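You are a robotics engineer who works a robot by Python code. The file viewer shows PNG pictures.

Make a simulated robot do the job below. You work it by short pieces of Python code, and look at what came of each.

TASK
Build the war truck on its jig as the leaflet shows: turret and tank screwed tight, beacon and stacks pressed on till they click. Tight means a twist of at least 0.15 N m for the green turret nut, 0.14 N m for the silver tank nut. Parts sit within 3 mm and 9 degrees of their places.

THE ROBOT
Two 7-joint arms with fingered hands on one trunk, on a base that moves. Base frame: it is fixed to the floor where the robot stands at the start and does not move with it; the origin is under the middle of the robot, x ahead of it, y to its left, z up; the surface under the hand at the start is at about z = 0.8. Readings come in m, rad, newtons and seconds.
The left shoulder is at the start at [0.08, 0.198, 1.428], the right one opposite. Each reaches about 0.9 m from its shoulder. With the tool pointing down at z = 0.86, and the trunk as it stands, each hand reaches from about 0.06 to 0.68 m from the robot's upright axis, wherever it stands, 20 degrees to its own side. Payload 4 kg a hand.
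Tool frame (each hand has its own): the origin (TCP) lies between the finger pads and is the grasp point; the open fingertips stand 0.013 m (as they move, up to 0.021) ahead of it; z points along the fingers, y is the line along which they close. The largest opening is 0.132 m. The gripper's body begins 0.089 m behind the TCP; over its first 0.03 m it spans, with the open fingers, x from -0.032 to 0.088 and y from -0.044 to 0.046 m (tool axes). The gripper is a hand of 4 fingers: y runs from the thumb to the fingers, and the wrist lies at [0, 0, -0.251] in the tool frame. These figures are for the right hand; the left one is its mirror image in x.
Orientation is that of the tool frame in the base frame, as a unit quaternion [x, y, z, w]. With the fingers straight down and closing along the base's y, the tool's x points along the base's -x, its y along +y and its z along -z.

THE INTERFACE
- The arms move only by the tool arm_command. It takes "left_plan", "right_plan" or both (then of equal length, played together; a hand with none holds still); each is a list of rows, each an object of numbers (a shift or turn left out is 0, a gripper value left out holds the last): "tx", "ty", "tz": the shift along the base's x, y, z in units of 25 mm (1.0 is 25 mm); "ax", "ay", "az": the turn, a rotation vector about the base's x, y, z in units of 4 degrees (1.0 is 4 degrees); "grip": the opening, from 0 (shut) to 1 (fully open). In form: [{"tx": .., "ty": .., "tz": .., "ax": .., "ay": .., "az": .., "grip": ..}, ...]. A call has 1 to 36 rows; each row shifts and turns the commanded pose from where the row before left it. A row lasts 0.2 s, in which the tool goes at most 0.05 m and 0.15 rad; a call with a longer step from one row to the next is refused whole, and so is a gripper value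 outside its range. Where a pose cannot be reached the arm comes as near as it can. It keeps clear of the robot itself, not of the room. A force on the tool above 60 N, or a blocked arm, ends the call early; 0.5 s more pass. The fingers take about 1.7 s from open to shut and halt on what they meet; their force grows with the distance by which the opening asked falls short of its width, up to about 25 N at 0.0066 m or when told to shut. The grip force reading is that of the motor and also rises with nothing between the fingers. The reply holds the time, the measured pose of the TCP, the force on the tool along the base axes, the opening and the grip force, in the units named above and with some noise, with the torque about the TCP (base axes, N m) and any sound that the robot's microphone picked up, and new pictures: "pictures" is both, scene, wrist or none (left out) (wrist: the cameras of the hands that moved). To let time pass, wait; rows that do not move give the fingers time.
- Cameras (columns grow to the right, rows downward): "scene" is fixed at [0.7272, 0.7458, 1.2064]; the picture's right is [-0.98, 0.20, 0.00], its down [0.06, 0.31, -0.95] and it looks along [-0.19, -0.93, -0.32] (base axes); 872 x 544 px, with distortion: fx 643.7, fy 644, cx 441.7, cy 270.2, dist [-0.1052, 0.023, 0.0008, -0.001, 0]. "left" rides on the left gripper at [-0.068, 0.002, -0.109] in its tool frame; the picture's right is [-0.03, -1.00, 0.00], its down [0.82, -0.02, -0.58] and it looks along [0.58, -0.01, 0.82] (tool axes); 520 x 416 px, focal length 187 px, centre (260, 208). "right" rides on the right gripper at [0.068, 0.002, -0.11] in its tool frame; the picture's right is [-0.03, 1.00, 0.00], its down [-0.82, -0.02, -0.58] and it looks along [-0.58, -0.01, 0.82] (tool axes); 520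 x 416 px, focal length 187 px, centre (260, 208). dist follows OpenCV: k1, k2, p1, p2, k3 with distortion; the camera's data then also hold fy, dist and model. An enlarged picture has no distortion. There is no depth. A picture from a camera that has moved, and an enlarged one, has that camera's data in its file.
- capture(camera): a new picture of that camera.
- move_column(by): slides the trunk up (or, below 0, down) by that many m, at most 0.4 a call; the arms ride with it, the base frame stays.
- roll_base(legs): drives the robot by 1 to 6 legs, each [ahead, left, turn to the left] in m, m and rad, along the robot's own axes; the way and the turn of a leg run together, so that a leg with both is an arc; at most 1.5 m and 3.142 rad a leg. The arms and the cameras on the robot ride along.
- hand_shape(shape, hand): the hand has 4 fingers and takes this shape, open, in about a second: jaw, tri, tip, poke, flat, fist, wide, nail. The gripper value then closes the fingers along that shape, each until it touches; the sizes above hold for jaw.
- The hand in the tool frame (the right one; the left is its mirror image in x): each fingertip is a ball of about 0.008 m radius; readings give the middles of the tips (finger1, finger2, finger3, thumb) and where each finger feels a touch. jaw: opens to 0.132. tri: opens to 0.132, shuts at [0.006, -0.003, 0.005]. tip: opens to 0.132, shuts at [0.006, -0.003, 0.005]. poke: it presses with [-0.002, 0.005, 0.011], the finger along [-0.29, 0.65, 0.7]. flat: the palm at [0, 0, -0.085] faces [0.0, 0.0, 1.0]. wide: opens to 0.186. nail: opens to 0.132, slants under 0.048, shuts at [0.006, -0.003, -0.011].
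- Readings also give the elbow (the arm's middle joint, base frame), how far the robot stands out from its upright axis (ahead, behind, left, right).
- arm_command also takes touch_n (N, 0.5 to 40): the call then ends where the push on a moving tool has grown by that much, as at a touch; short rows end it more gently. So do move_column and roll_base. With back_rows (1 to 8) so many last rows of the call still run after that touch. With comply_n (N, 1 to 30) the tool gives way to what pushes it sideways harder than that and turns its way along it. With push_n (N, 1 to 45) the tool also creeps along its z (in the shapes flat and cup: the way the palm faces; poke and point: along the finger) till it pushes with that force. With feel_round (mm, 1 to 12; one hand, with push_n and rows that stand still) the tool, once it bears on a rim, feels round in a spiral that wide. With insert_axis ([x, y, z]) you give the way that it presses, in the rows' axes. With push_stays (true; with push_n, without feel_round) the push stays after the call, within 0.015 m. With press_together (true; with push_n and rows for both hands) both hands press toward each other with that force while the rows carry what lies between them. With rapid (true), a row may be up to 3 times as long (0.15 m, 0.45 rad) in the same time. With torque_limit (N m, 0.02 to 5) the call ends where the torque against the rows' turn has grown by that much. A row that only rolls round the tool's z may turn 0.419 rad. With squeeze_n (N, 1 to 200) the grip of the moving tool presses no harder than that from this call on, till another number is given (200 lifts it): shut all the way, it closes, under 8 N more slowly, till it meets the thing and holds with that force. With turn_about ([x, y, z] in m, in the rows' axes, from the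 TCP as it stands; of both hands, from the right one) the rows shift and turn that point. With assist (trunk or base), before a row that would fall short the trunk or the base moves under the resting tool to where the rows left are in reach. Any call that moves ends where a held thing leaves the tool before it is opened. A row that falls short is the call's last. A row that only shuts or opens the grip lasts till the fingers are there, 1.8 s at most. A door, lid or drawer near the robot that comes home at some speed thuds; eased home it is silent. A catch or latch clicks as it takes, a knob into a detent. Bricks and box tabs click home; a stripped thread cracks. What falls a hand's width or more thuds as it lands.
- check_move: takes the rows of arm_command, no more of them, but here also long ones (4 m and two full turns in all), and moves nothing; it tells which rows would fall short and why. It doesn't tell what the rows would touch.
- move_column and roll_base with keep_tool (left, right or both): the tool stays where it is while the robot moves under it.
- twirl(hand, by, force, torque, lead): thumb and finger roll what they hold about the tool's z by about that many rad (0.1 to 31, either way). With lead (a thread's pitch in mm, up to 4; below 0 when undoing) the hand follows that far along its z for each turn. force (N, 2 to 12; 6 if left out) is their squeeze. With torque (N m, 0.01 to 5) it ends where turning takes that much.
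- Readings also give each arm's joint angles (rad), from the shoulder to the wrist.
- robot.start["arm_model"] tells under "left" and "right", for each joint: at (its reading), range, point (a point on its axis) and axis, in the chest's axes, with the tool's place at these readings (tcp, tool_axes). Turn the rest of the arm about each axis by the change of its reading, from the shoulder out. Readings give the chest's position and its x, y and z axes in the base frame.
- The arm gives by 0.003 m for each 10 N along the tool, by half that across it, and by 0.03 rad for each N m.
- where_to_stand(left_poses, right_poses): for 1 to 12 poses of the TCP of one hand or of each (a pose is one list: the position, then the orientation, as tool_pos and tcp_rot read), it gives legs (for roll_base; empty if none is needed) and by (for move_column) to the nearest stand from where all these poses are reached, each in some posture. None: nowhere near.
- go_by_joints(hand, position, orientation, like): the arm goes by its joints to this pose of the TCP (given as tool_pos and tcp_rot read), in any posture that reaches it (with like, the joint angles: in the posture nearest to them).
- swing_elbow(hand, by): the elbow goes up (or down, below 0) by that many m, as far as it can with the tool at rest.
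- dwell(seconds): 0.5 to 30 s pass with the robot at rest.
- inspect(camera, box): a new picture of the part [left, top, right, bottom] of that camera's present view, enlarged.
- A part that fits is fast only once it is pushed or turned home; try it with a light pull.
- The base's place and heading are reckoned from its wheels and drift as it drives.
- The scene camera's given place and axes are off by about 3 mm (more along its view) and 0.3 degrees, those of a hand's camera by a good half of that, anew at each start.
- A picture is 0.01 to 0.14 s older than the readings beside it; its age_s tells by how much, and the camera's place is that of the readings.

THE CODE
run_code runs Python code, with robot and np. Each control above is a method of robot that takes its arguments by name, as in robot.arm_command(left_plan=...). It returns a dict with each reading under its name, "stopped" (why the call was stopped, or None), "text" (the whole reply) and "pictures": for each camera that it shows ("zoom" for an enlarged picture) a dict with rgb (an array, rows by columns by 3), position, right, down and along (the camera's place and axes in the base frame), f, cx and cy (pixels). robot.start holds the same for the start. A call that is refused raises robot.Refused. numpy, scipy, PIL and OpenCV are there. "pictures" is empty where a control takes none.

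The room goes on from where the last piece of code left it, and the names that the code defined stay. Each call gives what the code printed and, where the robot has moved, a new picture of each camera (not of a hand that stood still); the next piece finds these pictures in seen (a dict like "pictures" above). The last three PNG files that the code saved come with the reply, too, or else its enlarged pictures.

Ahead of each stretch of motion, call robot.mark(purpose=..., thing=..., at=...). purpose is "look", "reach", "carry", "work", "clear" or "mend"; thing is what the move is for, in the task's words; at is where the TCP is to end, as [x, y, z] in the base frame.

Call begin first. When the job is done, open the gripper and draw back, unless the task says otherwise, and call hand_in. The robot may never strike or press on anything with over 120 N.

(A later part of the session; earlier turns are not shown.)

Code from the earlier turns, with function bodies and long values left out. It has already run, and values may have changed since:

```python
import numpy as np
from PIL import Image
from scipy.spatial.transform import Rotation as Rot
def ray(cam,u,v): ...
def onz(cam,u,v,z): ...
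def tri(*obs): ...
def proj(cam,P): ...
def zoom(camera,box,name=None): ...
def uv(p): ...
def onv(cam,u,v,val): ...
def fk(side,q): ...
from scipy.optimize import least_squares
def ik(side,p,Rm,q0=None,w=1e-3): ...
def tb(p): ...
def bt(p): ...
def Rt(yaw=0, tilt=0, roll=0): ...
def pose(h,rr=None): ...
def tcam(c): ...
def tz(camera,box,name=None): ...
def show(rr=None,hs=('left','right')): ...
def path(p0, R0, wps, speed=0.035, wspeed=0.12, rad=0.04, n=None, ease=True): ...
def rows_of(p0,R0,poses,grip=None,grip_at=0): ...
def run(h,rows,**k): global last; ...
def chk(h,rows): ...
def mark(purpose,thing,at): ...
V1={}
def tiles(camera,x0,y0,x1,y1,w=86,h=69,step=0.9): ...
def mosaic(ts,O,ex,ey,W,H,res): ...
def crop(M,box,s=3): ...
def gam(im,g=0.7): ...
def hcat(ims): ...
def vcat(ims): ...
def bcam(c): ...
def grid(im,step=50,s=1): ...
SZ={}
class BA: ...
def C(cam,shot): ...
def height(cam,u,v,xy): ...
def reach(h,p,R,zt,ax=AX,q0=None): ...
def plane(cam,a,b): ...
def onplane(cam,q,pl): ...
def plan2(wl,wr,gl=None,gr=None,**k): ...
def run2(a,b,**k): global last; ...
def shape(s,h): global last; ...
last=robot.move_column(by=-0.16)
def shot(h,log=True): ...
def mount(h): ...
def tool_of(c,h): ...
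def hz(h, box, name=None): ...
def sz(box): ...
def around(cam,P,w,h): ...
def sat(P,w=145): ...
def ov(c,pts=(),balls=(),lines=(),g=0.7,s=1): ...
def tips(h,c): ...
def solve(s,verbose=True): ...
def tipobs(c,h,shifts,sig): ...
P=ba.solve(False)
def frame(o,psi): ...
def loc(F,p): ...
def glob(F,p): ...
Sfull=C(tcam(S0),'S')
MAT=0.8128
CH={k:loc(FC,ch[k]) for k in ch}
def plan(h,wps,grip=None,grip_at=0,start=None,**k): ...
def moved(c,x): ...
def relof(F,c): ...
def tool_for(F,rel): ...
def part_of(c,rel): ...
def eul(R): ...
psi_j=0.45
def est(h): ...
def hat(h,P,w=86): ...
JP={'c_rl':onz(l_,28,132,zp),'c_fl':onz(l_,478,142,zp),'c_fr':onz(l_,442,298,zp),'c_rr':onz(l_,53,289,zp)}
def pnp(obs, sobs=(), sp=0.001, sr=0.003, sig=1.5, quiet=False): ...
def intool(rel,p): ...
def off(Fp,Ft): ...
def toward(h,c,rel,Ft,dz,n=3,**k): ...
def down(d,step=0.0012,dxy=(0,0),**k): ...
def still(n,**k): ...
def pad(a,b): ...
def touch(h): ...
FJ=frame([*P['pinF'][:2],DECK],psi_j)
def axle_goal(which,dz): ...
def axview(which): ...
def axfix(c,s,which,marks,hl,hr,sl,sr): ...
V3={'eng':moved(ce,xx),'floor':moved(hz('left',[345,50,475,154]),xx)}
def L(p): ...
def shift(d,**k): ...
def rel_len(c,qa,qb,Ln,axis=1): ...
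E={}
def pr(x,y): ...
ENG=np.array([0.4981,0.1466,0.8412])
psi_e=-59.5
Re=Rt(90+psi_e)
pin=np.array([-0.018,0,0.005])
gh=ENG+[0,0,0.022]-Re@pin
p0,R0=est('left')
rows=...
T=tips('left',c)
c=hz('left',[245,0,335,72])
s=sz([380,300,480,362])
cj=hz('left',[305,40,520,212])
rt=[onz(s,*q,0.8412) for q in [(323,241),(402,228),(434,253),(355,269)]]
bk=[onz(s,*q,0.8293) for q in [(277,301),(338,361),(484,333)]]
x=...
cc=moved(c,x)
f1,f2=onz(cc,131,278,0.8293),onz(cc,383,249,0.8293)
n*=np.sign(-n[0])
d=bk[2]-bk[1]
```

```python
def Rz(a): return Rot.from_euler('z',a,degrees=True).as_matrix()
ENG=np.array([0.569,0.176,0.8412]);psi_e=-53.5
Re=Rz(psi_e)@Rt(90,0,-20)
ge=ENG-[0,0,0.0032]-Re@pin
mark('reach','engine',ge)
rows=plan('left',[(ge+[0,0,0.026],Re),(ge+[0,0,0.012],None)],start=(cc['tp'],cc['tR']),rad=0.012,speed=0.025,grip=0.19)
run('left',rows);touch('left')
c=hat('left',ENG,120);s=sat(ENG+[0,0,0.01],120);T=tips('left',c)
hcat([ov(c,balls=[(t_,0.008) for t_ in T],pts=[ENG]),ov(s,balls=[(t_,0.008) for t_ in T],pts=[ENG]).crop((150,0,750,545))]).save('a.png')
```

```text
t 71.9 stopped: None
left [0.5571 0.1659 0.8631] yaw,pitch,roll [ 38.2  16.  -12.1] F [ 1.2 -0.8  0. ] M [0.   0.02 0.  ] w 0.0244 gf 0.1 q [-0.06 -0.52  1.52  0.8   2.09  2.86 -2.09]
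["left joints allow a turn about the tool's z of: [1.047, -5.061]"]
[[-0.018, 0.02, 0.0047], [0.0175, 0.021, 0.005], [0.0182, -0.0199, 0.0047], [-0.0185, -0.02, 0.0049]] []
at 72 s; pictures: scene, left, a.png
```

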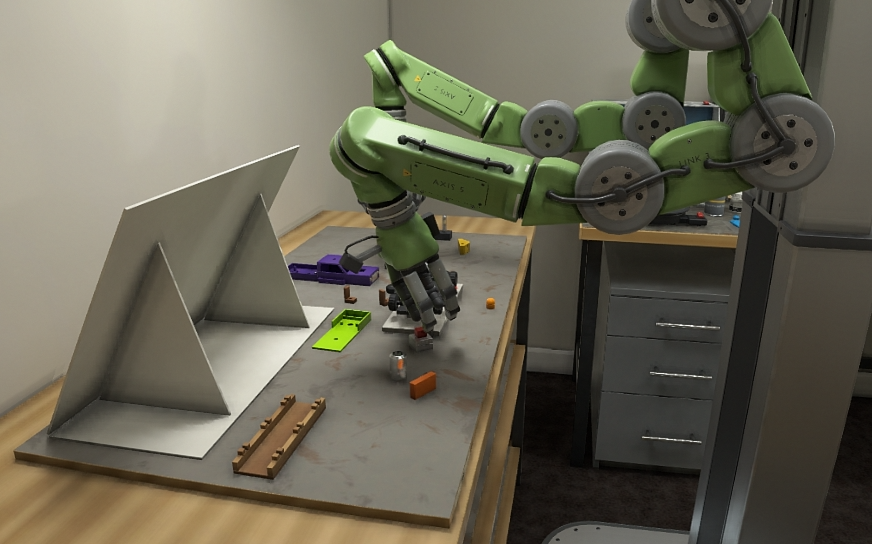

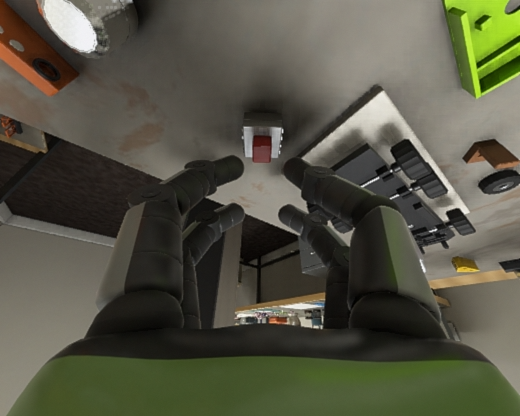

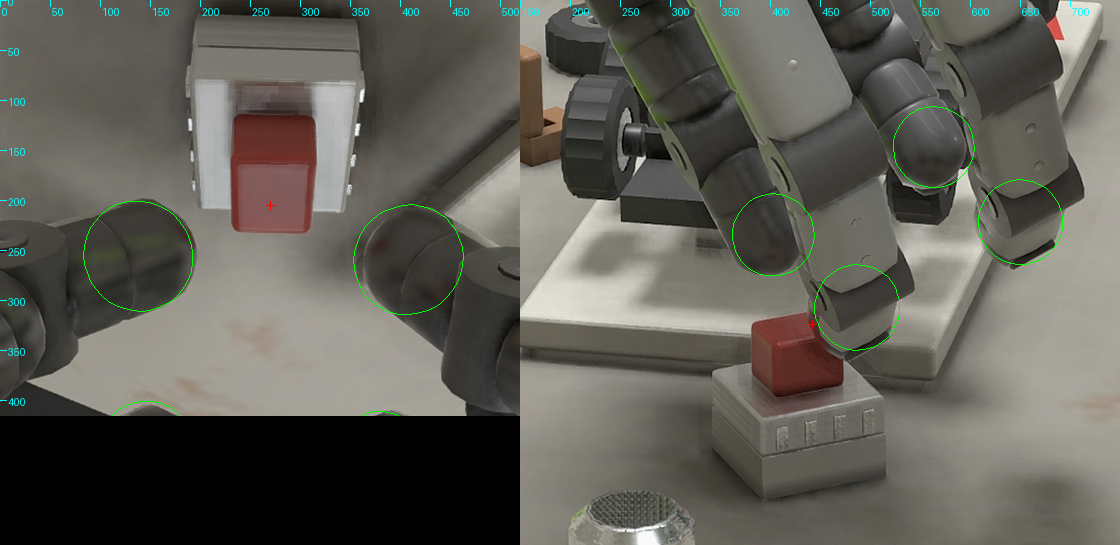

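```python
E1=onz(c,272,195,0.8412);E2=onz(s,427,327,0.8412);print(E1,E2,tri((c,272,195),(s,427,327)))
a,b=onz(c,196,80,0.8293),onz(c,358,83,0.8293);d=b-a;print(np.degrees(np.arctan2(d[1],d[0])),a,b)
V3['tank_raw']=hz('left',[0,0,150,120]);V3['floor2_raw']=hz('left',[400,0,520,110])
ENG=E1
ge=ENG-[0,0,0.0032]-c['tR']@pin;print(ge-c['tp'])
rows=plan('left',[(ge+[0,0,0.007],None),(ge,None)],start=(c['tp'],c['tR']),rad=0.003,n=4)
run('left',rows+[dict(grip=0.0)],squeeze_n=10);touch('left')
c=hat('left',ENG,120);s=sat(ENG+[0,0,0.01],120);T=tips('left',c)
hcat([ov(c,balls=[(t_,0.008) for t_ in T],pts=[ENG]),ov(s,balls=[(t_,0.008) for t_ in T],pts=[ENG]).crop((150,0,750,545))]).save('a.png')
```

```text
[0.5708 0.1771 0.8412] [0.5716 0.1779 0.8412] (array([0.5714, 0.1775, 0.8413]), [0.0004, 0.0004])
-52.78240123993819 [0.5728 0.1933 0.8293] [0.5875 0.174  0.8293]
[ 0.0024  0.0023 -0.0139]
t 74.2 stopped: None
left [0.5576 0.167  0.8492] yaw,pitch,roll [ 38.2  16.  -12.1] F [-0.   0.3  0.4] M [-0.01  0.01 -0.03] w 0.006 gf 8.7 q [-0.06 -0.5   1.46  0.82  2.17  2.77 -2.01]
["left joints allow a turn about the tool's z of: [1.047, -5.061]"]
[[-0.0182, 0.0155, 0.0051], [0.0182, 0.0068, 0.0062], [0.0178, -0.007, 0.006], [-0.0183, -0.0129, 0.0053]] ['left_touch: [[-0.0194, 0.0123, 0.0121], -, -, [-0.0175, -0.0062, 0.0052]]']
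at 74 s; pictures: scene, left, a.png
```

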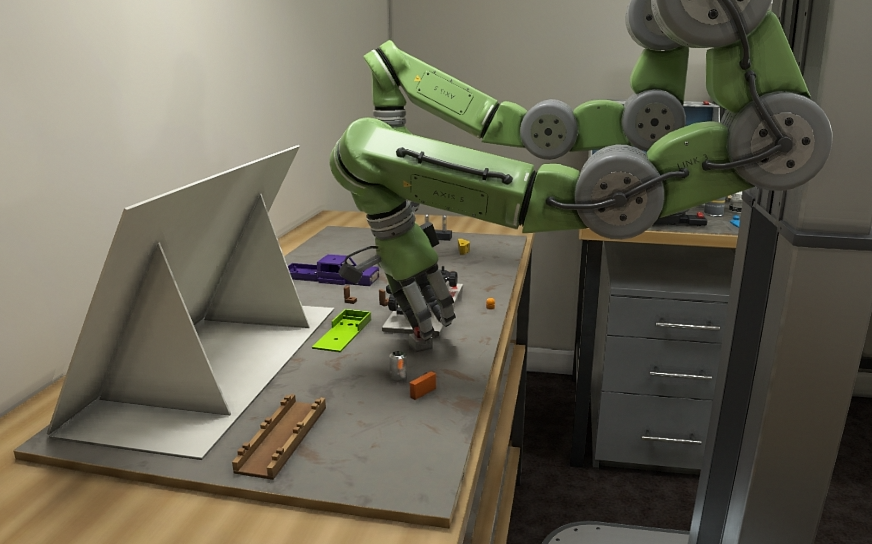

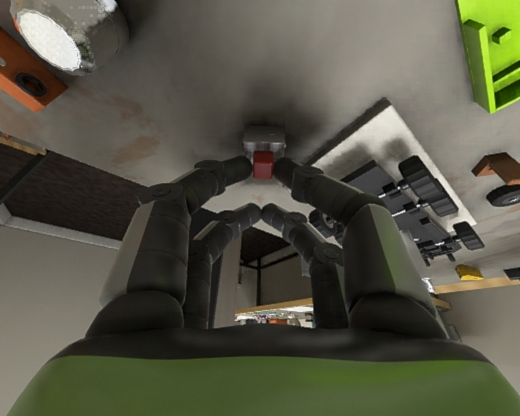

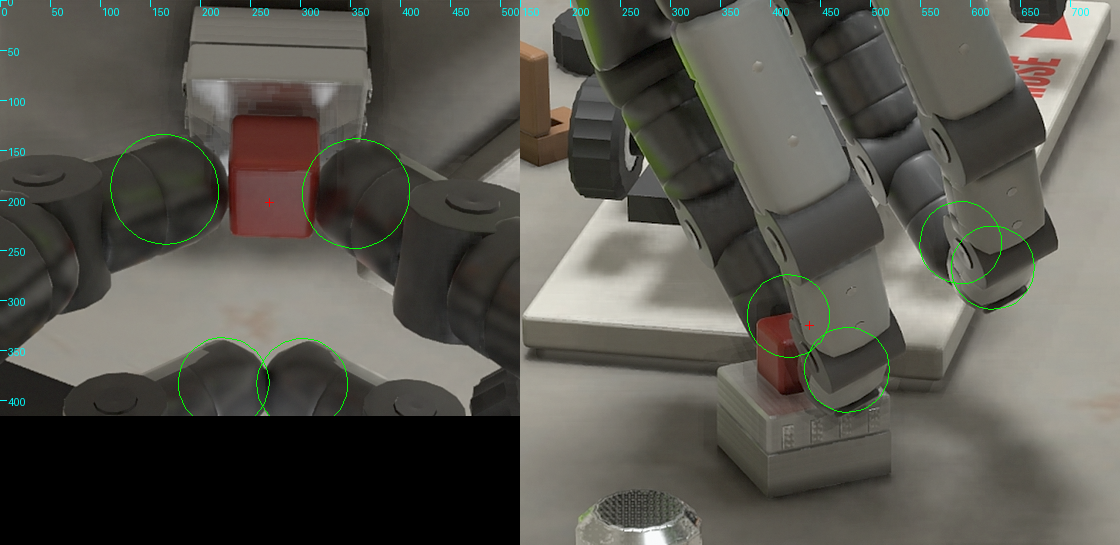

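```python
mark('mend','engine',ge+[0,0,0.0014])
run('left',[dict(grip=0.135),shift([0,0,0.0014]),dict(grip=0.0)]);touch('left')
c=hat('left',ENG,120);s=sat(ENG+[0,0,0.01],120);T=tips('left',c)
hcat([ov(c,balls=[(t_,0.008) for t_ in T],pts=[ENG]),ov(s,balls=[(t_,0.008) for t_ in T],pts=[ENG]).crop((250,150,650,545))]).save('a.png')
```

```text
t 76.3 stopped: None
left [0.5582 0.1672 0.8505] yaw,pitch,roll [ 38.2  15.9 -11.9] F [-0.1 -0.7 -0.5] M [-0.01 -0.01 -0.01] w 0.0065 gf 7.1 q [-0.05 -0.5   1.46  0.81  2.17  2.77 -2.02]
["left joints allow a turn about the tool's z of: [1.047, -5.061]"]
[[-0.0179, 0.0126, 0.0065], [0.0182, 0.0068, 0.0062], [0.0178, -0.007, 0.006], [-0.0178, -0.0151, 0.0057]] ['left_touch: [[-0.022, 0.0113, 0.0131], -, -, [-0.0178, -0.0072, 0.005]]']
at 76 s; pictures: scene, a.png
```

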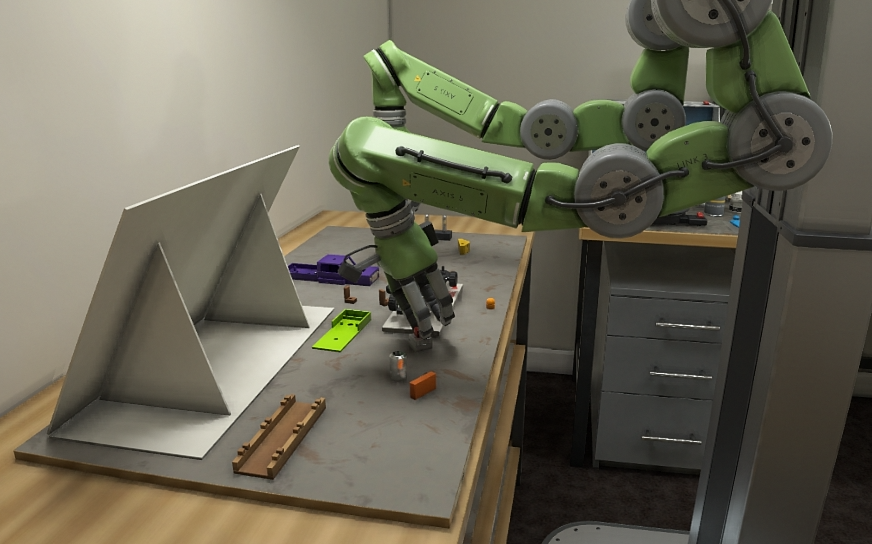

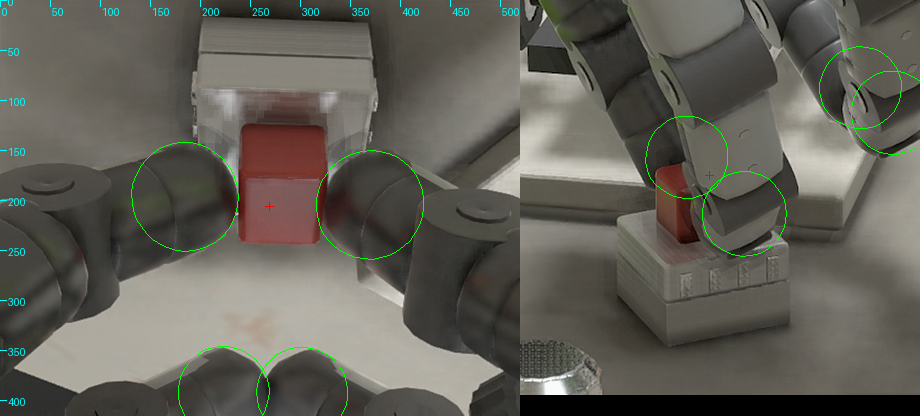

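```python
Ec=onz(c,282,209,0.8412);a,b=onz(c,199,88,0.8293),onz(c,370,90,0.8293);d=b-a;ps=np.degrees(np.arctan2(d[1],d[0]));print(Ec,ps)
FE=frame([Ec[0],Ec[1],MAT],ps);print(loc(FE,a),loc(FE,b));rel=relof(FE,c)
Ft=frame(glob(FJ,[0.020,0,0.0058]),psi_j)
pt,Rg=tool_for(Ft,rel);print(pt,eul(Rg))
mark('carry','engine',pt)
rows=plan('left',[(c['tp']+[0,0,0.105],None),(pt+[0,0,0.068],Rg),(pt+[0,0,0.0105],None)],start=(c['tp'],c['tR']),rad=[0.03,0.02],speed=0.032)
run('left',rows);touch('left')
def box(l,w,z0,z1,x0=0,y0=0):
    q=[(x0-l/2,y0-w/2),(x0+l/2,y0-w/2),(x0+l/2,y0+w/2),(x0-l/2,y0+w/2)]
    return [[(*p,z) for p in q+q[:1]] for z in(z0,z1)]+[[(*p,z0),(*p,z1)] for p in q]
def lines(F,Ls): return [[glob(F,p) for p in l] for l in Ls]
ENGM=box(.0258,.0258,0,.0165)+box(.0152,.0127,.0165,.0284)
c=hat('left',Ft[0]+[0,0,0.012],130);s=sat(Ft[0]+[0,0,0.015],110);Fp=part_of(c,rel)
chp=[glob(FJ,CH[k]) for k in('cornA','cornB','rpN','rpF','post','hB')]
vcat([ov(c,lines=lines(Fp,ENGM),pts=chp,g=0.55,s=2).crop((100,0,972,832)),ov(s,lines=lines(Fp,ENGM),pts=chp,g=0.6)]).save('a.png')
```

```text
[0.5716 0.1752 0.8412] -52.31887768745593
[-0.0119 -0.0122  0.0165] [-0.0119  0.0123  0.0165]
[ 0.5955 -0.0322  0.8889] [ 89.3    0.35 -19.83]
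t 77.4 stopped: None
left [0.56   0.1677 0.887 ] yaw,pitch,roll [ 38.2  15.9 -11.9] F [0.5 0.6 0.1] M [ 0.04 -0.03  0.01] w 0.0075 gf 10.0 q [-0.05 -0.54  1.66  0.68  2.09  2.86 -2.09]
['left hand out of reach, approached as far as the arm can: row 3 (row 3: joint 3, 6 at its end (1 is at the shoulder); short by 0.027 m and 0.0 rad)', "left joints allow a turn about the tool's z of: [0.873, -5.061]"]
[[-0.0179, 0.0126, 0.0065], [0.0179, 0.0055, 0.0042], [0.0185, -0.0051, 0.0038], [-0.0187, -0.0135, 0.0057]] ['left_touch: [[-0.0222, 0.0106, 0.0129], -, -, [-0.0196, -0.0105, 0.009]]']
at 77 s; pictures: scene, left, a.png
```

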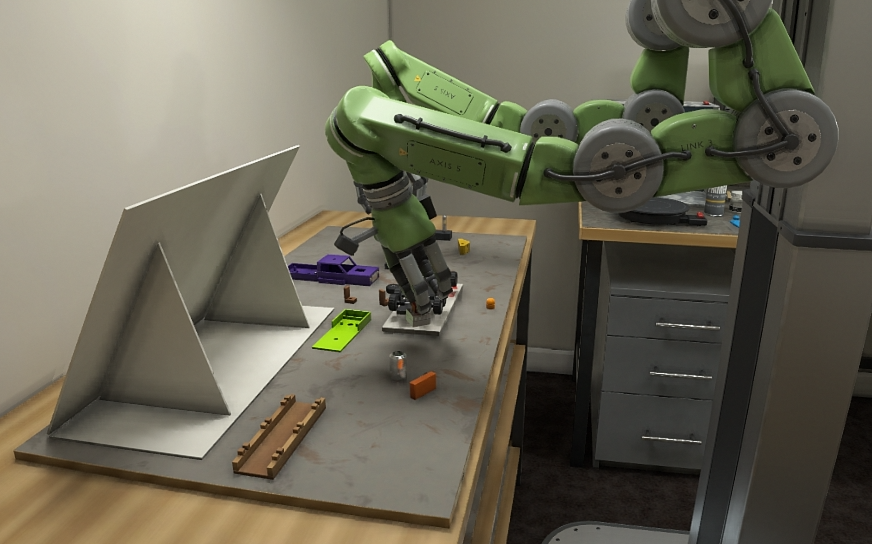

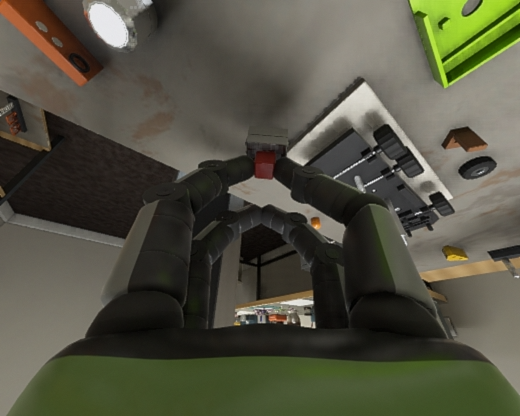

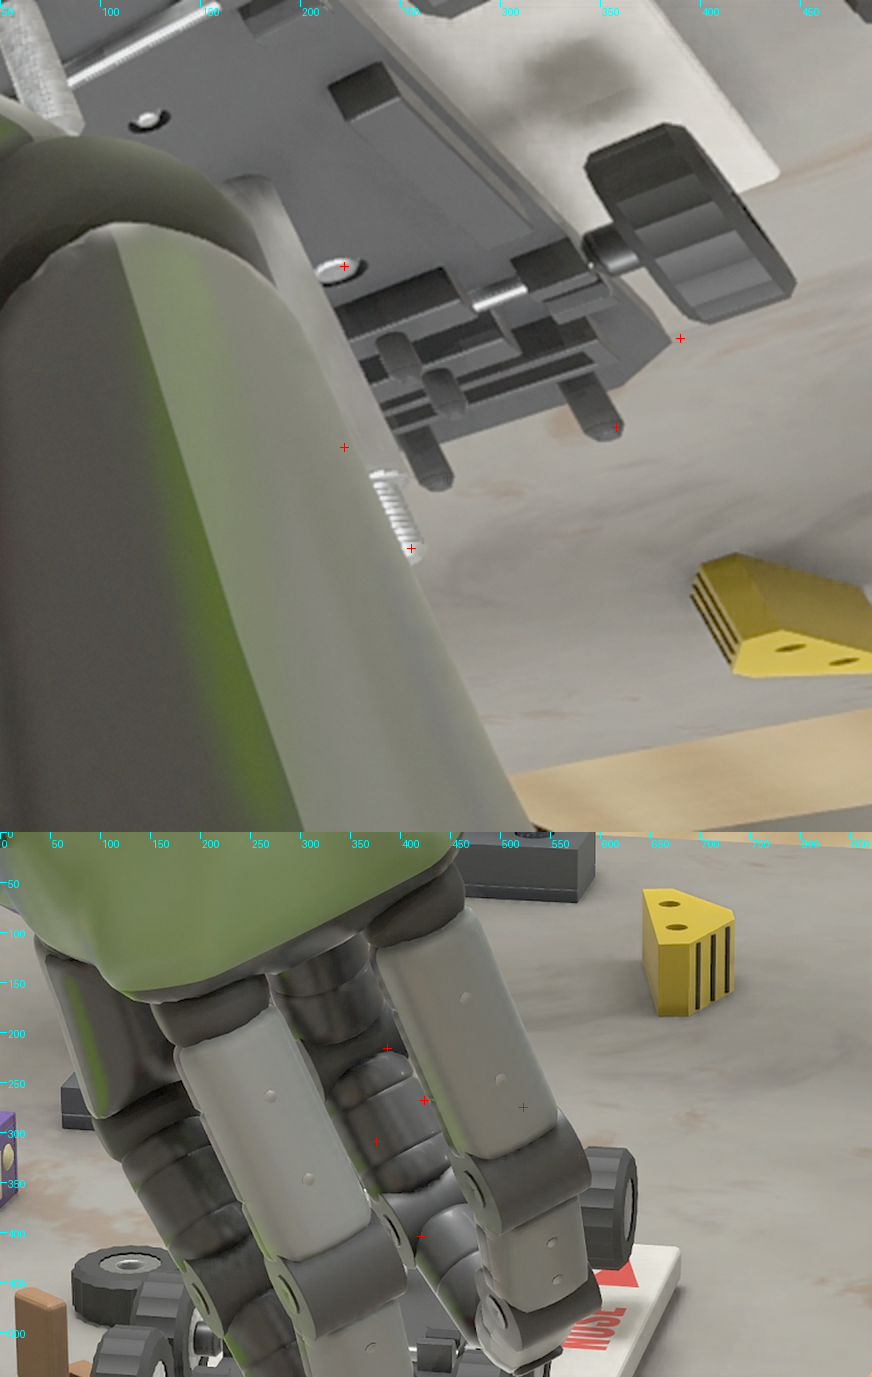

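```python
def ok(**plans):
    t=robot.check_move(**plans)['text'];good=t.startswith('every row is in reach')
    if not good: print('CHECK:',t)
    return good
_run=run
def run(h,rows,**k):
    if any(any(abs(r.get(a,0))>1e-9 for a in('tx','ty','tz','ax','ay','az')) for r in rows) and not ok(**{h+'_plan':rows}): raise RuntimeError('not in reach')
    return _run(h,rows,**k)
p0,R0=est('left');print(p0)
t=robot.check_move(left_plan=[dict(tx=0)])['text'];print(t,[tb(p0+R0@np.array(x)).round(4) for x in last['left_fingertips']])
rows=plan('left',[([0.58,0.125,0.945],Rg),(pt+[0,0,0.066],Rg),(pt+[0,0,0.0105],None)],start=(p0,R0),rad=[0.03,0.02],speed=0.032)
print(len(rows),ok(left_plan=rows))
```

```text
[0.5604 0.1681 0.8869]
every row is in reach
left fingertips at the last pose, as now bent (base frame): [[0.59, -0.046, 0.875], [0.559, -0.06, 0.889], [0.562, -0.071, 0.889], [0.596, -0.071, 0.876]] [array([ 0.5931, -0.0459,  0.8748]), array([ 0.5628, -0.0606,  0.8891]), array([ 0.5649, -0.071 ,  0.8896]), array([ 0.6003, -0.071 ,  0.8752])]
16 True
at 77 s; pictures: scene
```

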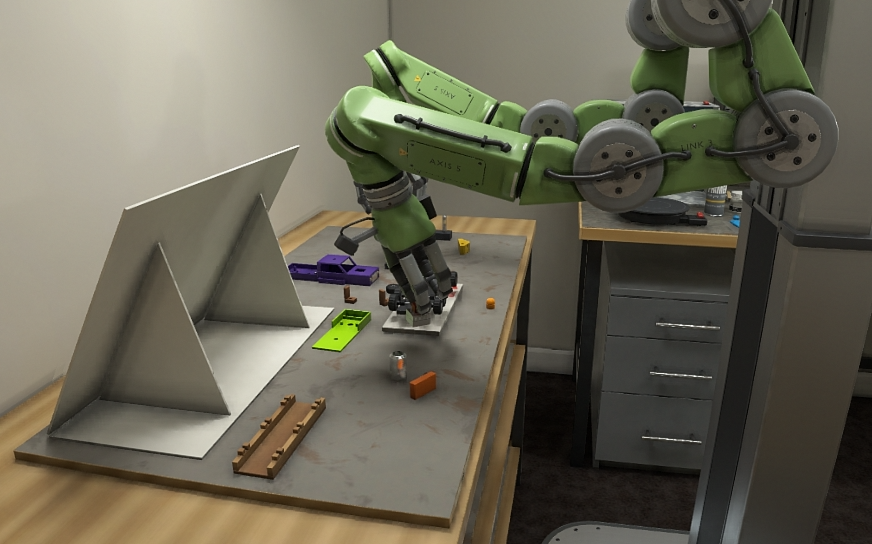

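```python
import re,json
def cmd_pos(h):
    p,R=pose(h);T=np.array(last[h+'_fingertips']).mean(0);acc=[]
    for d in (0,0.00033,-0.00033):
        t=robot.check_move(**{h+'_plan':[dict(tx=d/0.025,ty=d/0.025,tz=d/0.025)]})['text']
        acc.append(np.array(json.loads(t.split('(base frame): ')[1].split('\n')[0])).mean(0)-d)
    return bt(np.mean(acc,0))-R@T
pc=cmd_pos('left');print(pc,p0)
rows=plan('left',[([0.58,0.125,0.945],Rg),(pt+[0,0,0.066],Rg),(pt+[0,0,0.0105],None)],start=(pc,R0),rad=[0.03,0.02],speed=0.032)
run('left',rows);touch('left');print('cmd',cmd_pos('left'),pt+[0,0,0.0105])
c=hat('left',Ft[0]+[0,0,0.012],130);s=sat(Ft[0]+[0,0,0.015],110);Fp=part_of(c,rel)
vcat([ov(c,lines=lines(Fp,ENGM),pts=chp,g=0.55,s=2).crop((100,0,972,832)),ov(s,lines=lines(Fp,ENGM),pts=chp,g=0.6)]).save('a.png')
```

```text
[0.557  0.1669 0.8874] [0.5604 0.1681 0.8869]
t 81.0 stopped: None
left [ 0.5969 -0.0321  0.8983] yaw,pitch,roll [ 89.2   0.5 -19.9] F [-0.2 -0.3 -0.1] M [-0.01  0.02  0.02] w 0.007 gf 10.3 q [-0.48 -0.21  1.04  1.23  2.55  2.41 -0.33]
["left joints allow a turn about the tool's z of: [2.793, -3.491]"]
[[-0.0174, 0.0111, 0.0052], [0.0179, 0.0055, 0.0042], [0.0185, -0.0051, 0.0038], [-0.0187, -0.0135, 0.0057]] ['left_touch: [[-0.0192, 0.0059, 0.0058], -, -, [-0.0183, -0.0077, 0.0054]]']
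cmd [ 0.5956 -0.0322  0.8993] [ 0.5955 -0.0322  0.8994]
at 81 s; pictures: scene, left, a.png
```

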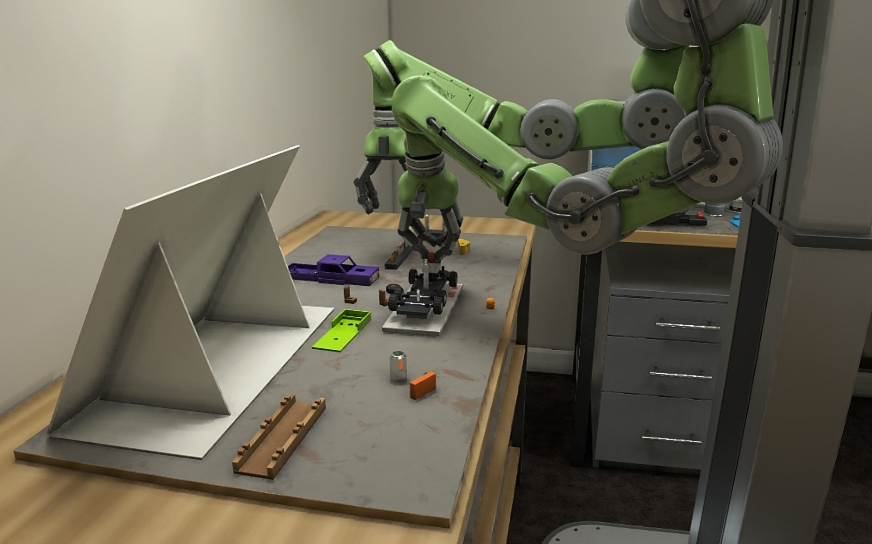

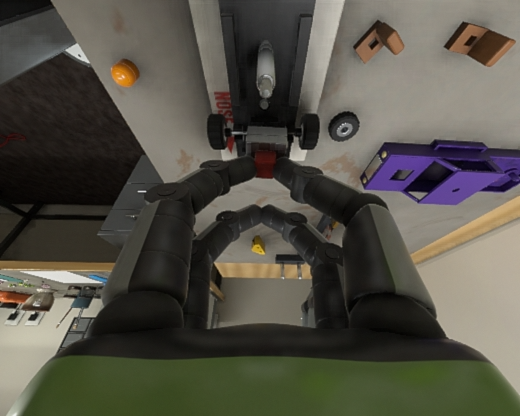

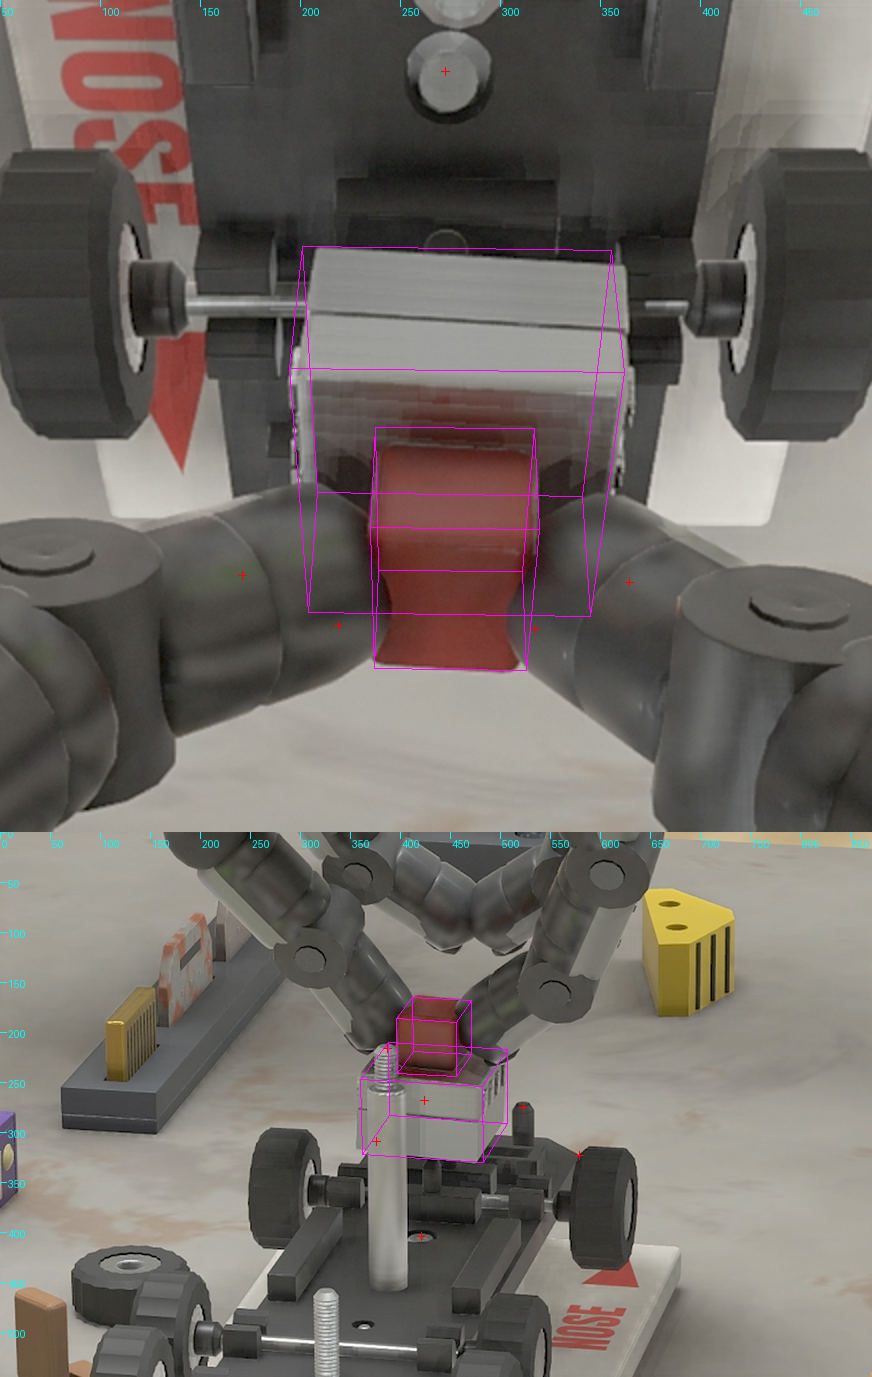

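```python
def fitpart(F0,obs,sp=0.003,sr=0.1,sig=1.5,lock=None):
    # obs: (cam,A,B or None,pixel): pixel lies on model edge A-B, or is model point A
    def mk(x): return F0[0]+x[:3],Rot.from_rotvec(x[3:]).as_matrix()@F0[1]
    sr=np.ones(3)*sr;sp=np.ones(3)*sp
    def f(x):
        F=mk(x);r=[]
        for cam,A,Bq,q in obs:
            a=proj(cam,glob(F,np.array(A)/1000))
            if Bq is None: r+=list(a-q)
            else:
                b=proj(cam,glob(F,np.array(Bq)/1000));d=(b-a)/np.linalg.norm(b-a);w=np.array(q)-a;r.append(d[0]*w[1]-d[1]*w[0])
        return np.r_[np.array(r)/sig,x[:3]/sp,x[3:]/sr]
    so=least_squares(f,np.zeros(6),x_scale=1e-3,loss='soft_l1',f_scale=1.5)
    print('fit res',(so.fun[:-6]*sig).round(1));return mk(so.x)
def h2(X,Y): return ((X+100)/2,Y/2)
x=pnp([(c,[(glob(FJ,CH['hB']),h2(449,80)),(JP['tA'],h2(182,473)),(JP['c_fr'],h2(110,518)),(JP['c_fl'],h2(772,526)),(glob(FJ,[0.0085,0,0]),h2(447,179))])])
cc=moved(c,x);w=13
ob=[(cc,(-w,-w,0),(-w,w,0),h2(330,249)),(cc,(-w,-w,0),(-w,w,0),h2(615,264)),(cc,(-w,-w,16.2),(-w,w,16.2),h2(310,372)),(cc,(-w,-w,16.2),(-w,w,16.2),h2(620,386)),
(cc,(-w+1,-w,0),(-w+1,-w,16),h2(310,290)),(cc,(-w+1,w,0),(-w+1,w,16),h2(628,300)),(cc,(7.3,-6,28.1),(7.3,6,28.1),h2(390,663)),(cc,(7.3,-6,28.1),(7.3,6,28.1),h2(510,671)),
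(cc,(-7.6,-6,16.5),(-7.6,6,16.5),h2(385,447)),(cc,(-7.6,-6,16.5),(-7.6,6,16.5),h2(525,452)),(cc,(-6.6,-6.35,16.5),(-6.6,-6.35,28),h2(371,520)),(cc,(-6.6,6.35,16.5),(-6.6,6.35,28),h2(539,520)),
(s,(-w,-w,0),(-w,w,0),(410,323)),(s,(-w,-w,0),(-w,w,0),(478,329)),(s,(-w+.7,w,0),(-w+.7,w,16),(357,288)),(s,(-w+.3,-w+.3,0),(-w+.3,-w+.3,16),(481,298)),(s,(w-.7,-w,0),(w-.7,-w,16),(503,258)),(s,(7.2,-6,28.2),(7.2,6,28.2),(420,163)),(s,(7.2,-6,28.2),(7.2,6,28.2),(460,166))]
Fp=fitpart(part_of(cc,rel),ob);off(Fp,Ft)
vcat([ov(cc,lines=lines(Fp,ENGM),g=0.55,s=2).crop((300,200,800,720)),ov(s,lines=lines(Fp,ENGM),g=0.6,s=2).crop((650,280,1150,720))]).save('a.png')
```

```text
pnp [-0.1  0.5 -0.4 -0.7 -0.6  2.8] res [-0.7  0.1  0.   0.5  2.2  0.4  0.3  0.2 -0.7 -1.2]
fit res [-1.1  0.7 -0.5 -0.1  0.3 -0.1 -5.2 -4.1  5.3  4.7  0.5 -0.9 -1.1  0.3 -1.   2.6 -0.8  0.5  1.6]
part vs place: mm [-0.51  2.16  9.8 ] deg [2.69 0.29 0.  ]
at 81 s; pictures: a.png
```

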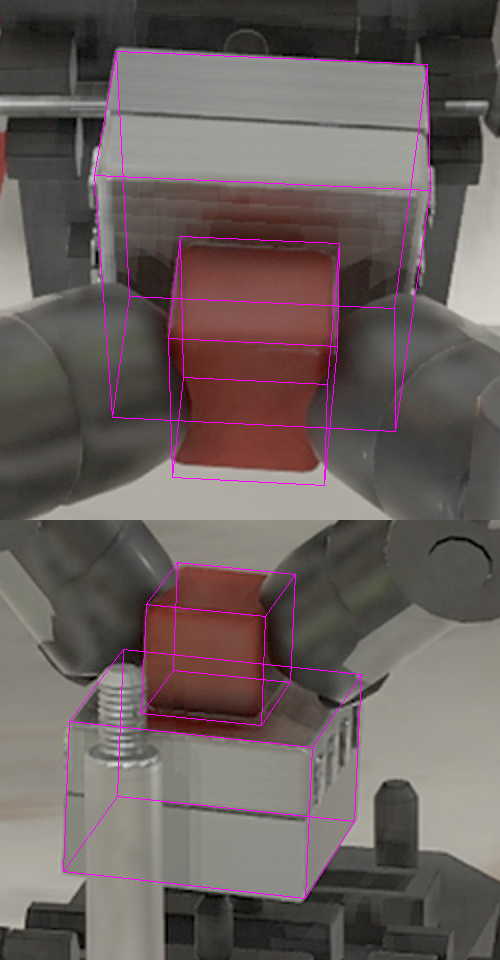

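```python
rel=relof(Fp,cc)
rows=toward('left',cc,rel,Ft,0.0082,n=3)+down(0.0097,step=0.0013)
run('left',rows,touch_n=3.5);touch('left')
c=hat('left',Ft[0]+[0,0,0.012],130);s=sat(Ft[0]+[0,0,0.015],110)
ENGM=box(.026,.026,0,.0165)+box(.0135,.0127,.0165,.0284)
hcat([ov(c,g=0.55),ov(s,lines=lines(Ft,ENGM),g=0.6,s=2).crop((500,280,1300,880))]).save('a.png')
```

```text
t 84.0 stopped: stopped in row 11 (left hand): the force on the tool changed by as much as was asked; the commanded pose now lies on the row's line, as far along as the tool got
left [ 0.5965 -0.0314  0.889 ] yaw,pitch,roll [ 90.3   3.  -19.9] F [-0.   0.6  2.5] M [ 0.06  0.05 -0.03] w 0.007 gf 10.3 q [-0.47 -0.18  1.02  1.19  2.56  2.43 -0.34]
["left joints allow a turn about the tool's z of: [2.793, -3.491]", "stopped in row 11 (left hand): the force on the tool changed by as much as was asked; the commanded pose now lies on the row's line, as far along as the tool got"]
[[-0.0174, 0.0111, 0.0052], [0.0179, 0.0055, 0.0042], [0.0185, -0.0051, 0.0038], [-0.0187, -0.0135, 0.0057]] ['left_touch: [[-0.0184, 0.0066, 0.007], -, -, [-0.0192, -0.0094, 0.0065]]']
at 84 s; pictures: scene, left, a.png
```

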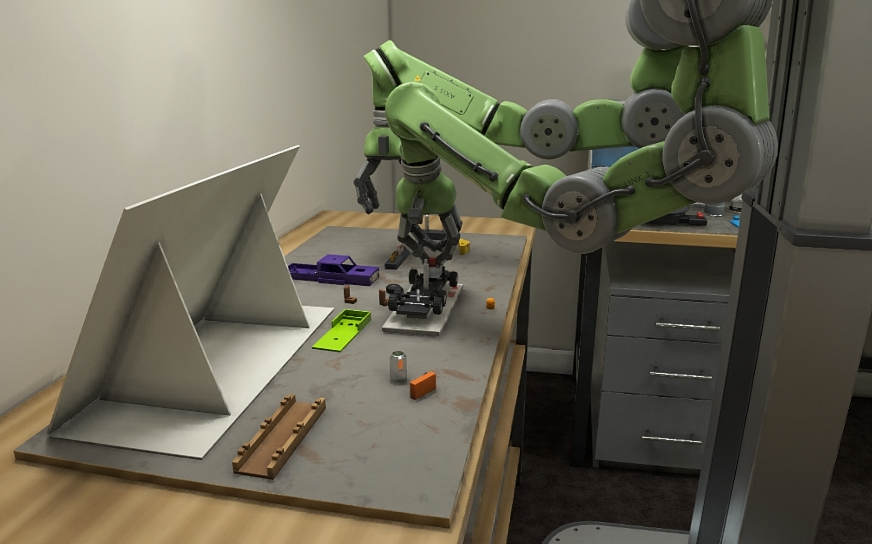

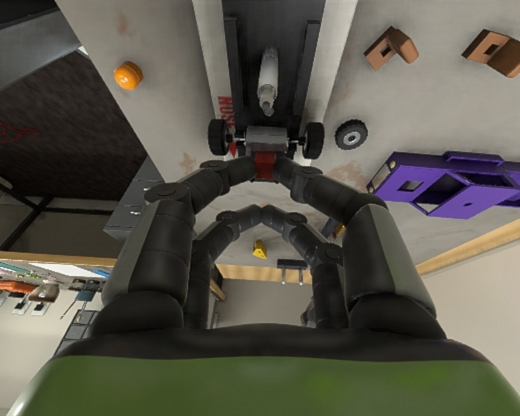

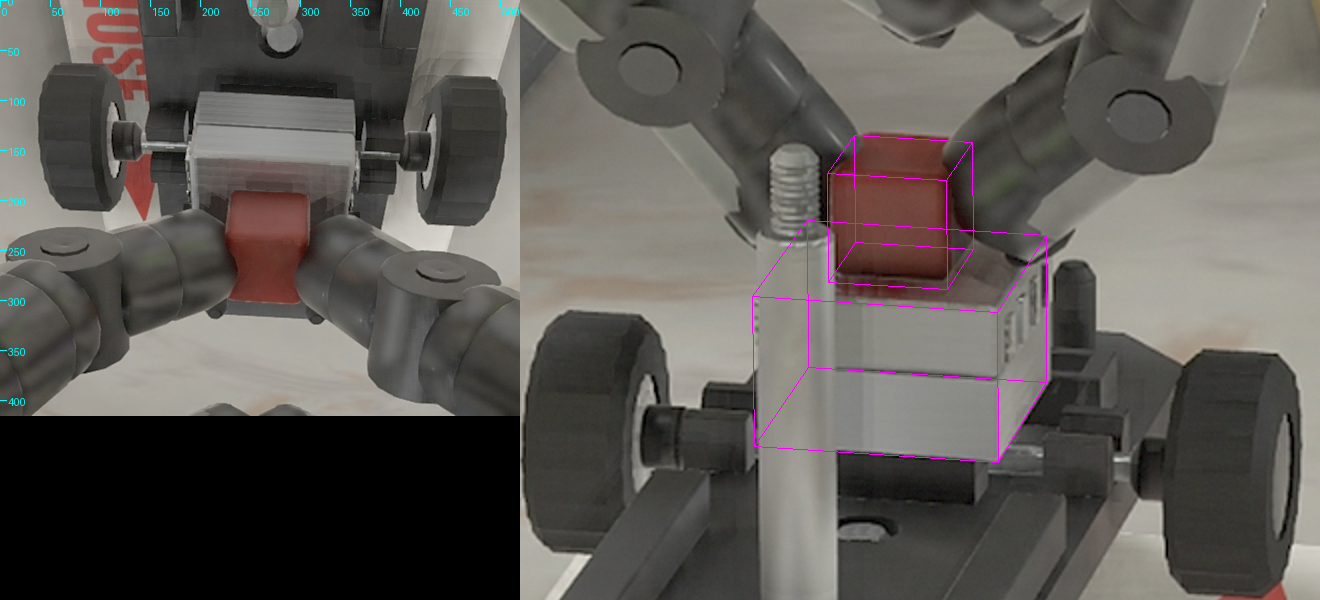

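```python
lf=C(V1['floor'],'L1');sl=C(SZ['left'],'S');f3=V3['floor']
print({k:P[k] for k in('fF','fR','fc1','fc2')})
d=P['fF']-P['fR'];psi_f=np.degrees(np.arctan2(d[0],-d[1]));FF=frame([*P['fF'][:2],MAT],psi_f);print(psi_f)
def LF(p): return (loc(FF,p)*1000).round(1)
FL={}
for k,ob_ in dict(wallL_rear=[(sl,226,187),(lf,241,133),(f3,517-520+500,75)][:2],wallR_rear=[(sl,383,205),(lf,254,260)],frontL=[(sl,305,114),(lf,399,148)],frontR=[(sl,458,129),(lf,395,277)],pegL=[(sl,284,187),(lf,295,163)],pegR=[(sl,373,201),(lf,302,238)],ribL=[(sl,294,154),(lf,360,153)]).items():
    p,e_=tri(*ob_);FL[k]=p;print(k,LF(p),e_)
for k in('fF','fR','fc1','fc2'): print(k,LF(P[k]))
print('hole',LF(onz(f3,267,195,0.8152)),'pegs',LF(onz(f3,225,178,0.8195)),LF(onz(f3,372,191,0.8195)))
print('front top',LF(onz(f3,66,379,0.8248)),LF(onz(f3,275,399,0.8248)),'rib',LF(onz(f3,130,302,0.819)),LF(onz(f3,305,320,0.819)),'wall rear',LF(onz(f3,273,68,0.8248)))
Image.new('RGB',(8,8)).save('a.png')
```

```text
{'fF': array([0.6937, 0.1278, 0.8154]), 'fR': array([0.6968, 0.1817, 0.8156]), 'fc1': array([0.7204, 0.2138, 0.8151]), 'fc2': array([0.6769, 0.2167, 0.8154])}
-3.362296652577352
wallL_rear [-19.4  20.8  13.3] [0.0, 0.0]
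wallR_rear [-19.7 -21.   13.1] [0.0004, 0.0004]
frontL [32.6 21.4 12.6] [0.0005, 0.0005]
frontR [ 30.9 -21.8  13.5] [0.0001, 0.0001]
pegL [-3.8 12.2  7.8] [0.0001, 0.0001]
pegR [ -3.9 -12.5   6.8] [0.0006, 0.0006]
ribL [18.2 18.1  7.4] [0.0009, 0.0009]
fF [0.  0.  2.6]
fR [-54.   -0.    2.8]
fc1 [-87.4  21.7   2.3]
fc2 [-87.7 -21.9   2.6]
hole [-0.  -0.4  2.4] pegs [ -3.5 -12.3   6.7] [-4.  12.4  6.7]
front top [ 31.5 -20.7  12. ] [31.8 22.4 12. ] rib [ 18.4 -14.1   6.2] [18.6 20.3  6.2] wall rear [-19.5 -19.6  12. ]
at 84 s; pictures: a.png
```

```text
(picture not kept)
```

```python
L1f=C(V1['Lfull'],'L1')
gf,e_=tri((Sfull,308,327),(L1f,182,80));print(gf,e_)
pv=(gf,np.array([0,1.,0]));print(onplane(Sfull,(262,194),pv))
print(cmd_pos('right'),est('right')[0],cmd_pos('left'),est('left')[0])
```

```text
[0.7515 0.1537 0.8171] [0.0001, 0.0001]
[0.8072 0.1537 1.0174]
[ 0.7071 -0.1645  0.9334] [ 0.7085 -0.1649  0.9342] [ 0.595  -0.0324  0.8897] [ 0.5963 -0.0314  0.8892]
at 84 s; pictures: scene
```

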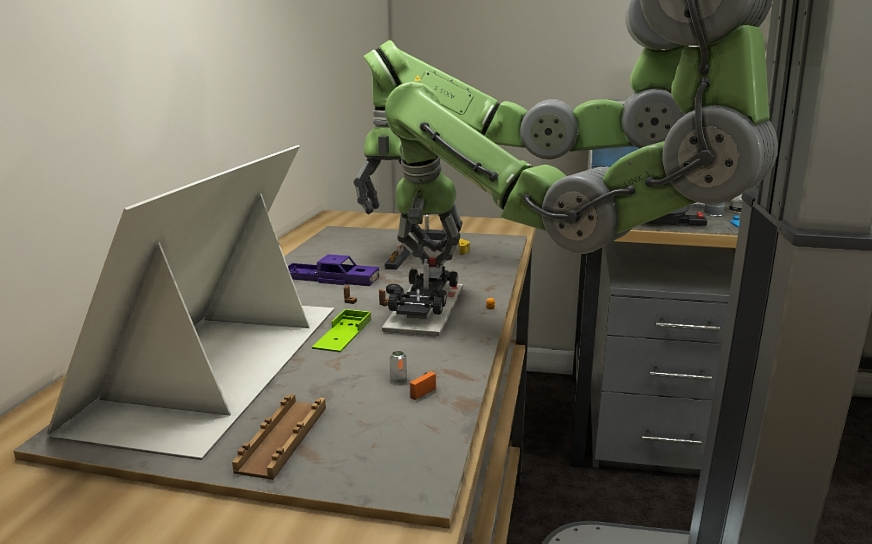

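```python
def st_(h): return cmd_pos(h),est(h)[1]
sl_,sr_=st_('left'),st_('right')
pinR=np.array([0.018,0,0.005]);RAD=np.array([0.7088,-0.167,0.8365])
gr=RAD-[0,0,0.0025]-Rt(90.2)@pinR
gf_=glob(FF,[0.006,0,0.0105+0.005]);Rf=Rt(90+psi_f)
a=[dict(grip=0.2)]+plan('left',[(sl_[0]+[0,0.004,0.06],None),(gf_+[-0.01,-0.02,0.10],Rf),(gf_+[0,0,0.045],None)],start=sl_,rad=0.025,speed=0.03,grip=0.43,grip_at=3)
b=still(4,grip=0.14)+plan('right',[(gr+[0,0,0.03],Rt(90.2)),(gr,None)],start=sr_,n=len(a)-4,grip=0.14)
mark('reach','radiator (right hand); floor (left hand)',gr)
assert ok(left_plan=a,right_plan=b)
run2(a,b)
c=hat('right',RAD,110);s=sat(RAD,90);T=tips('right',c)
hcat([ov(c,balls=[(t_,0.008) for t_ in T],pts=[RAD]),ov(s,balls=[(t_,0.008) for t_ in T],pts=[RAD]).crop((200,50,700,466))]).save('a.png');print(T[0],T[3])
```

```text
t 88.2 stopped: None
left [0.6928 0.1221 0.8717] yaw,pitch,roll [86.3 -0.2 -0.5] F [-0.4 -0.4 -0.7] M [ 0.   -0.03  0.01] w 0.0564 gf 0.1 q [-0.25 -0.04  1.14  0.78  2.25  2.39 -0.71]
right [ 0.7108 -0.1483  0.8376] yaw,pitch,roll [90.2 -0.1 -0.2] F [0.3 0.1 0.2] M [ 0.02 -0.    0.02] w 0.0185 gf 0.2 q [-0.02  0.05  0.84  0.98  2.23  2.39 -0.88]
["left joints allow a turn about the tool's z of: [2.443, -4.014]", "right joints allow a turn about the tool's z of: [4.189, -2.269]"]
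[ 0.6933 -0.1662  0.8319] [ 0.7277 -0.1664  0.8329]
at 88 s; pictures: scene, right, left, a.png
```

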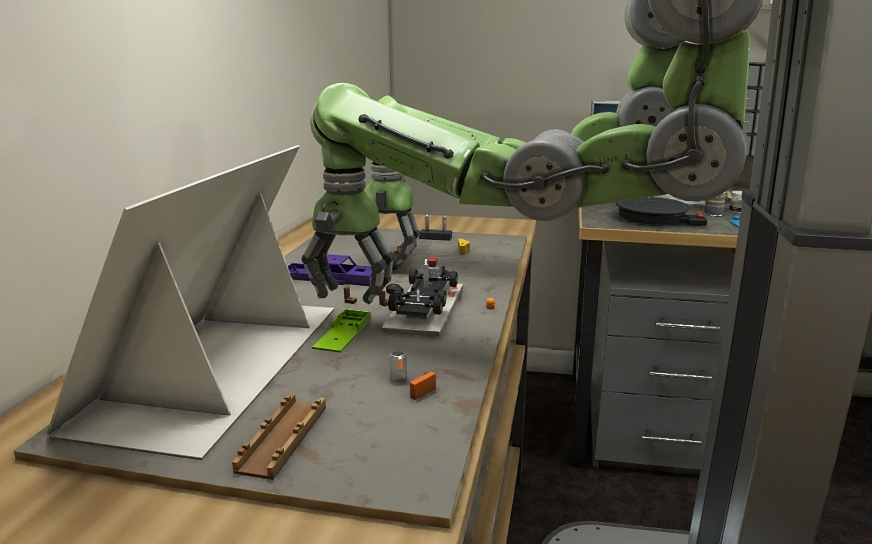

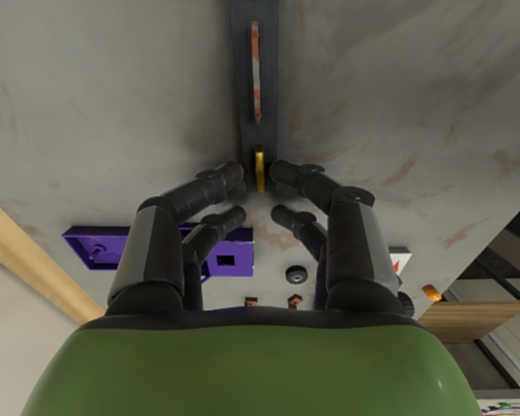

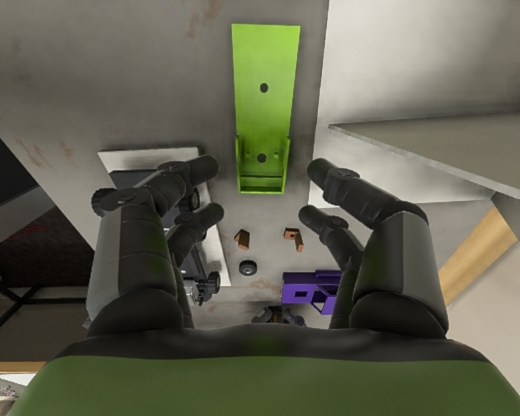

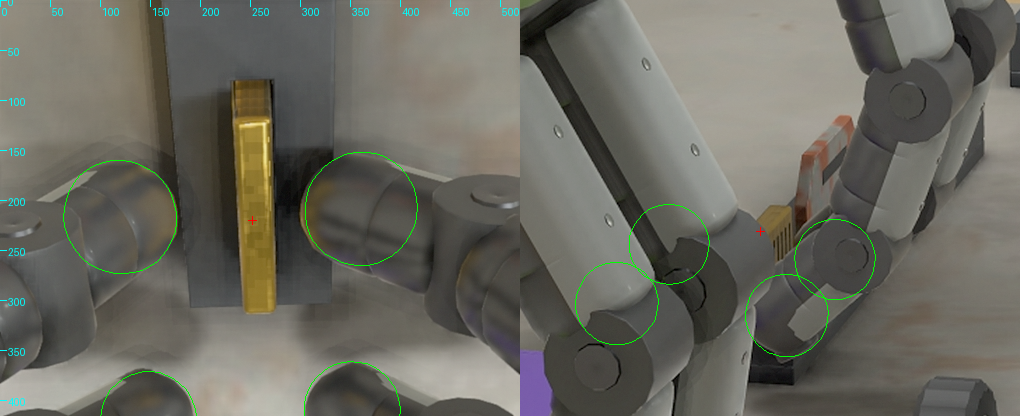

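```python
run('right',[shift([-0.002,0,0.0012]),dict(grip=0.0)],squeeze_n=8);touch('right')
c=hat('right',RAD,110);ov(c).save('a.png')
```

```text
t 89.7 stopped: None
right [ 0.7079 -0.1497  0.8388] yaw,pitch,roll [90.2 -0.1 -0.2] F [ 0.4 -0.  -0.2] M [0.03 0.02 0.04] w 0.0004 gf 8.4 q [-0.02  0.04  0.85  0.99  2.23  2.4  -0.89]
["right joints allow a turn about the tool's z of: [4.189, -2.269]"]
[[0.0185, 0.0091, 0.005], [-0.0182, 0.0051, 0.0044], [-0.0181, -0.0061, 0.0041], [0.0186, -0.0083, 0.0056]] ['right_touch: [[0.0172, 0.0032, 0.0048], -, -, [0.0178, -0.0024, 0.0048]]']
at 90 s; pictures: scene, right, a.png
```

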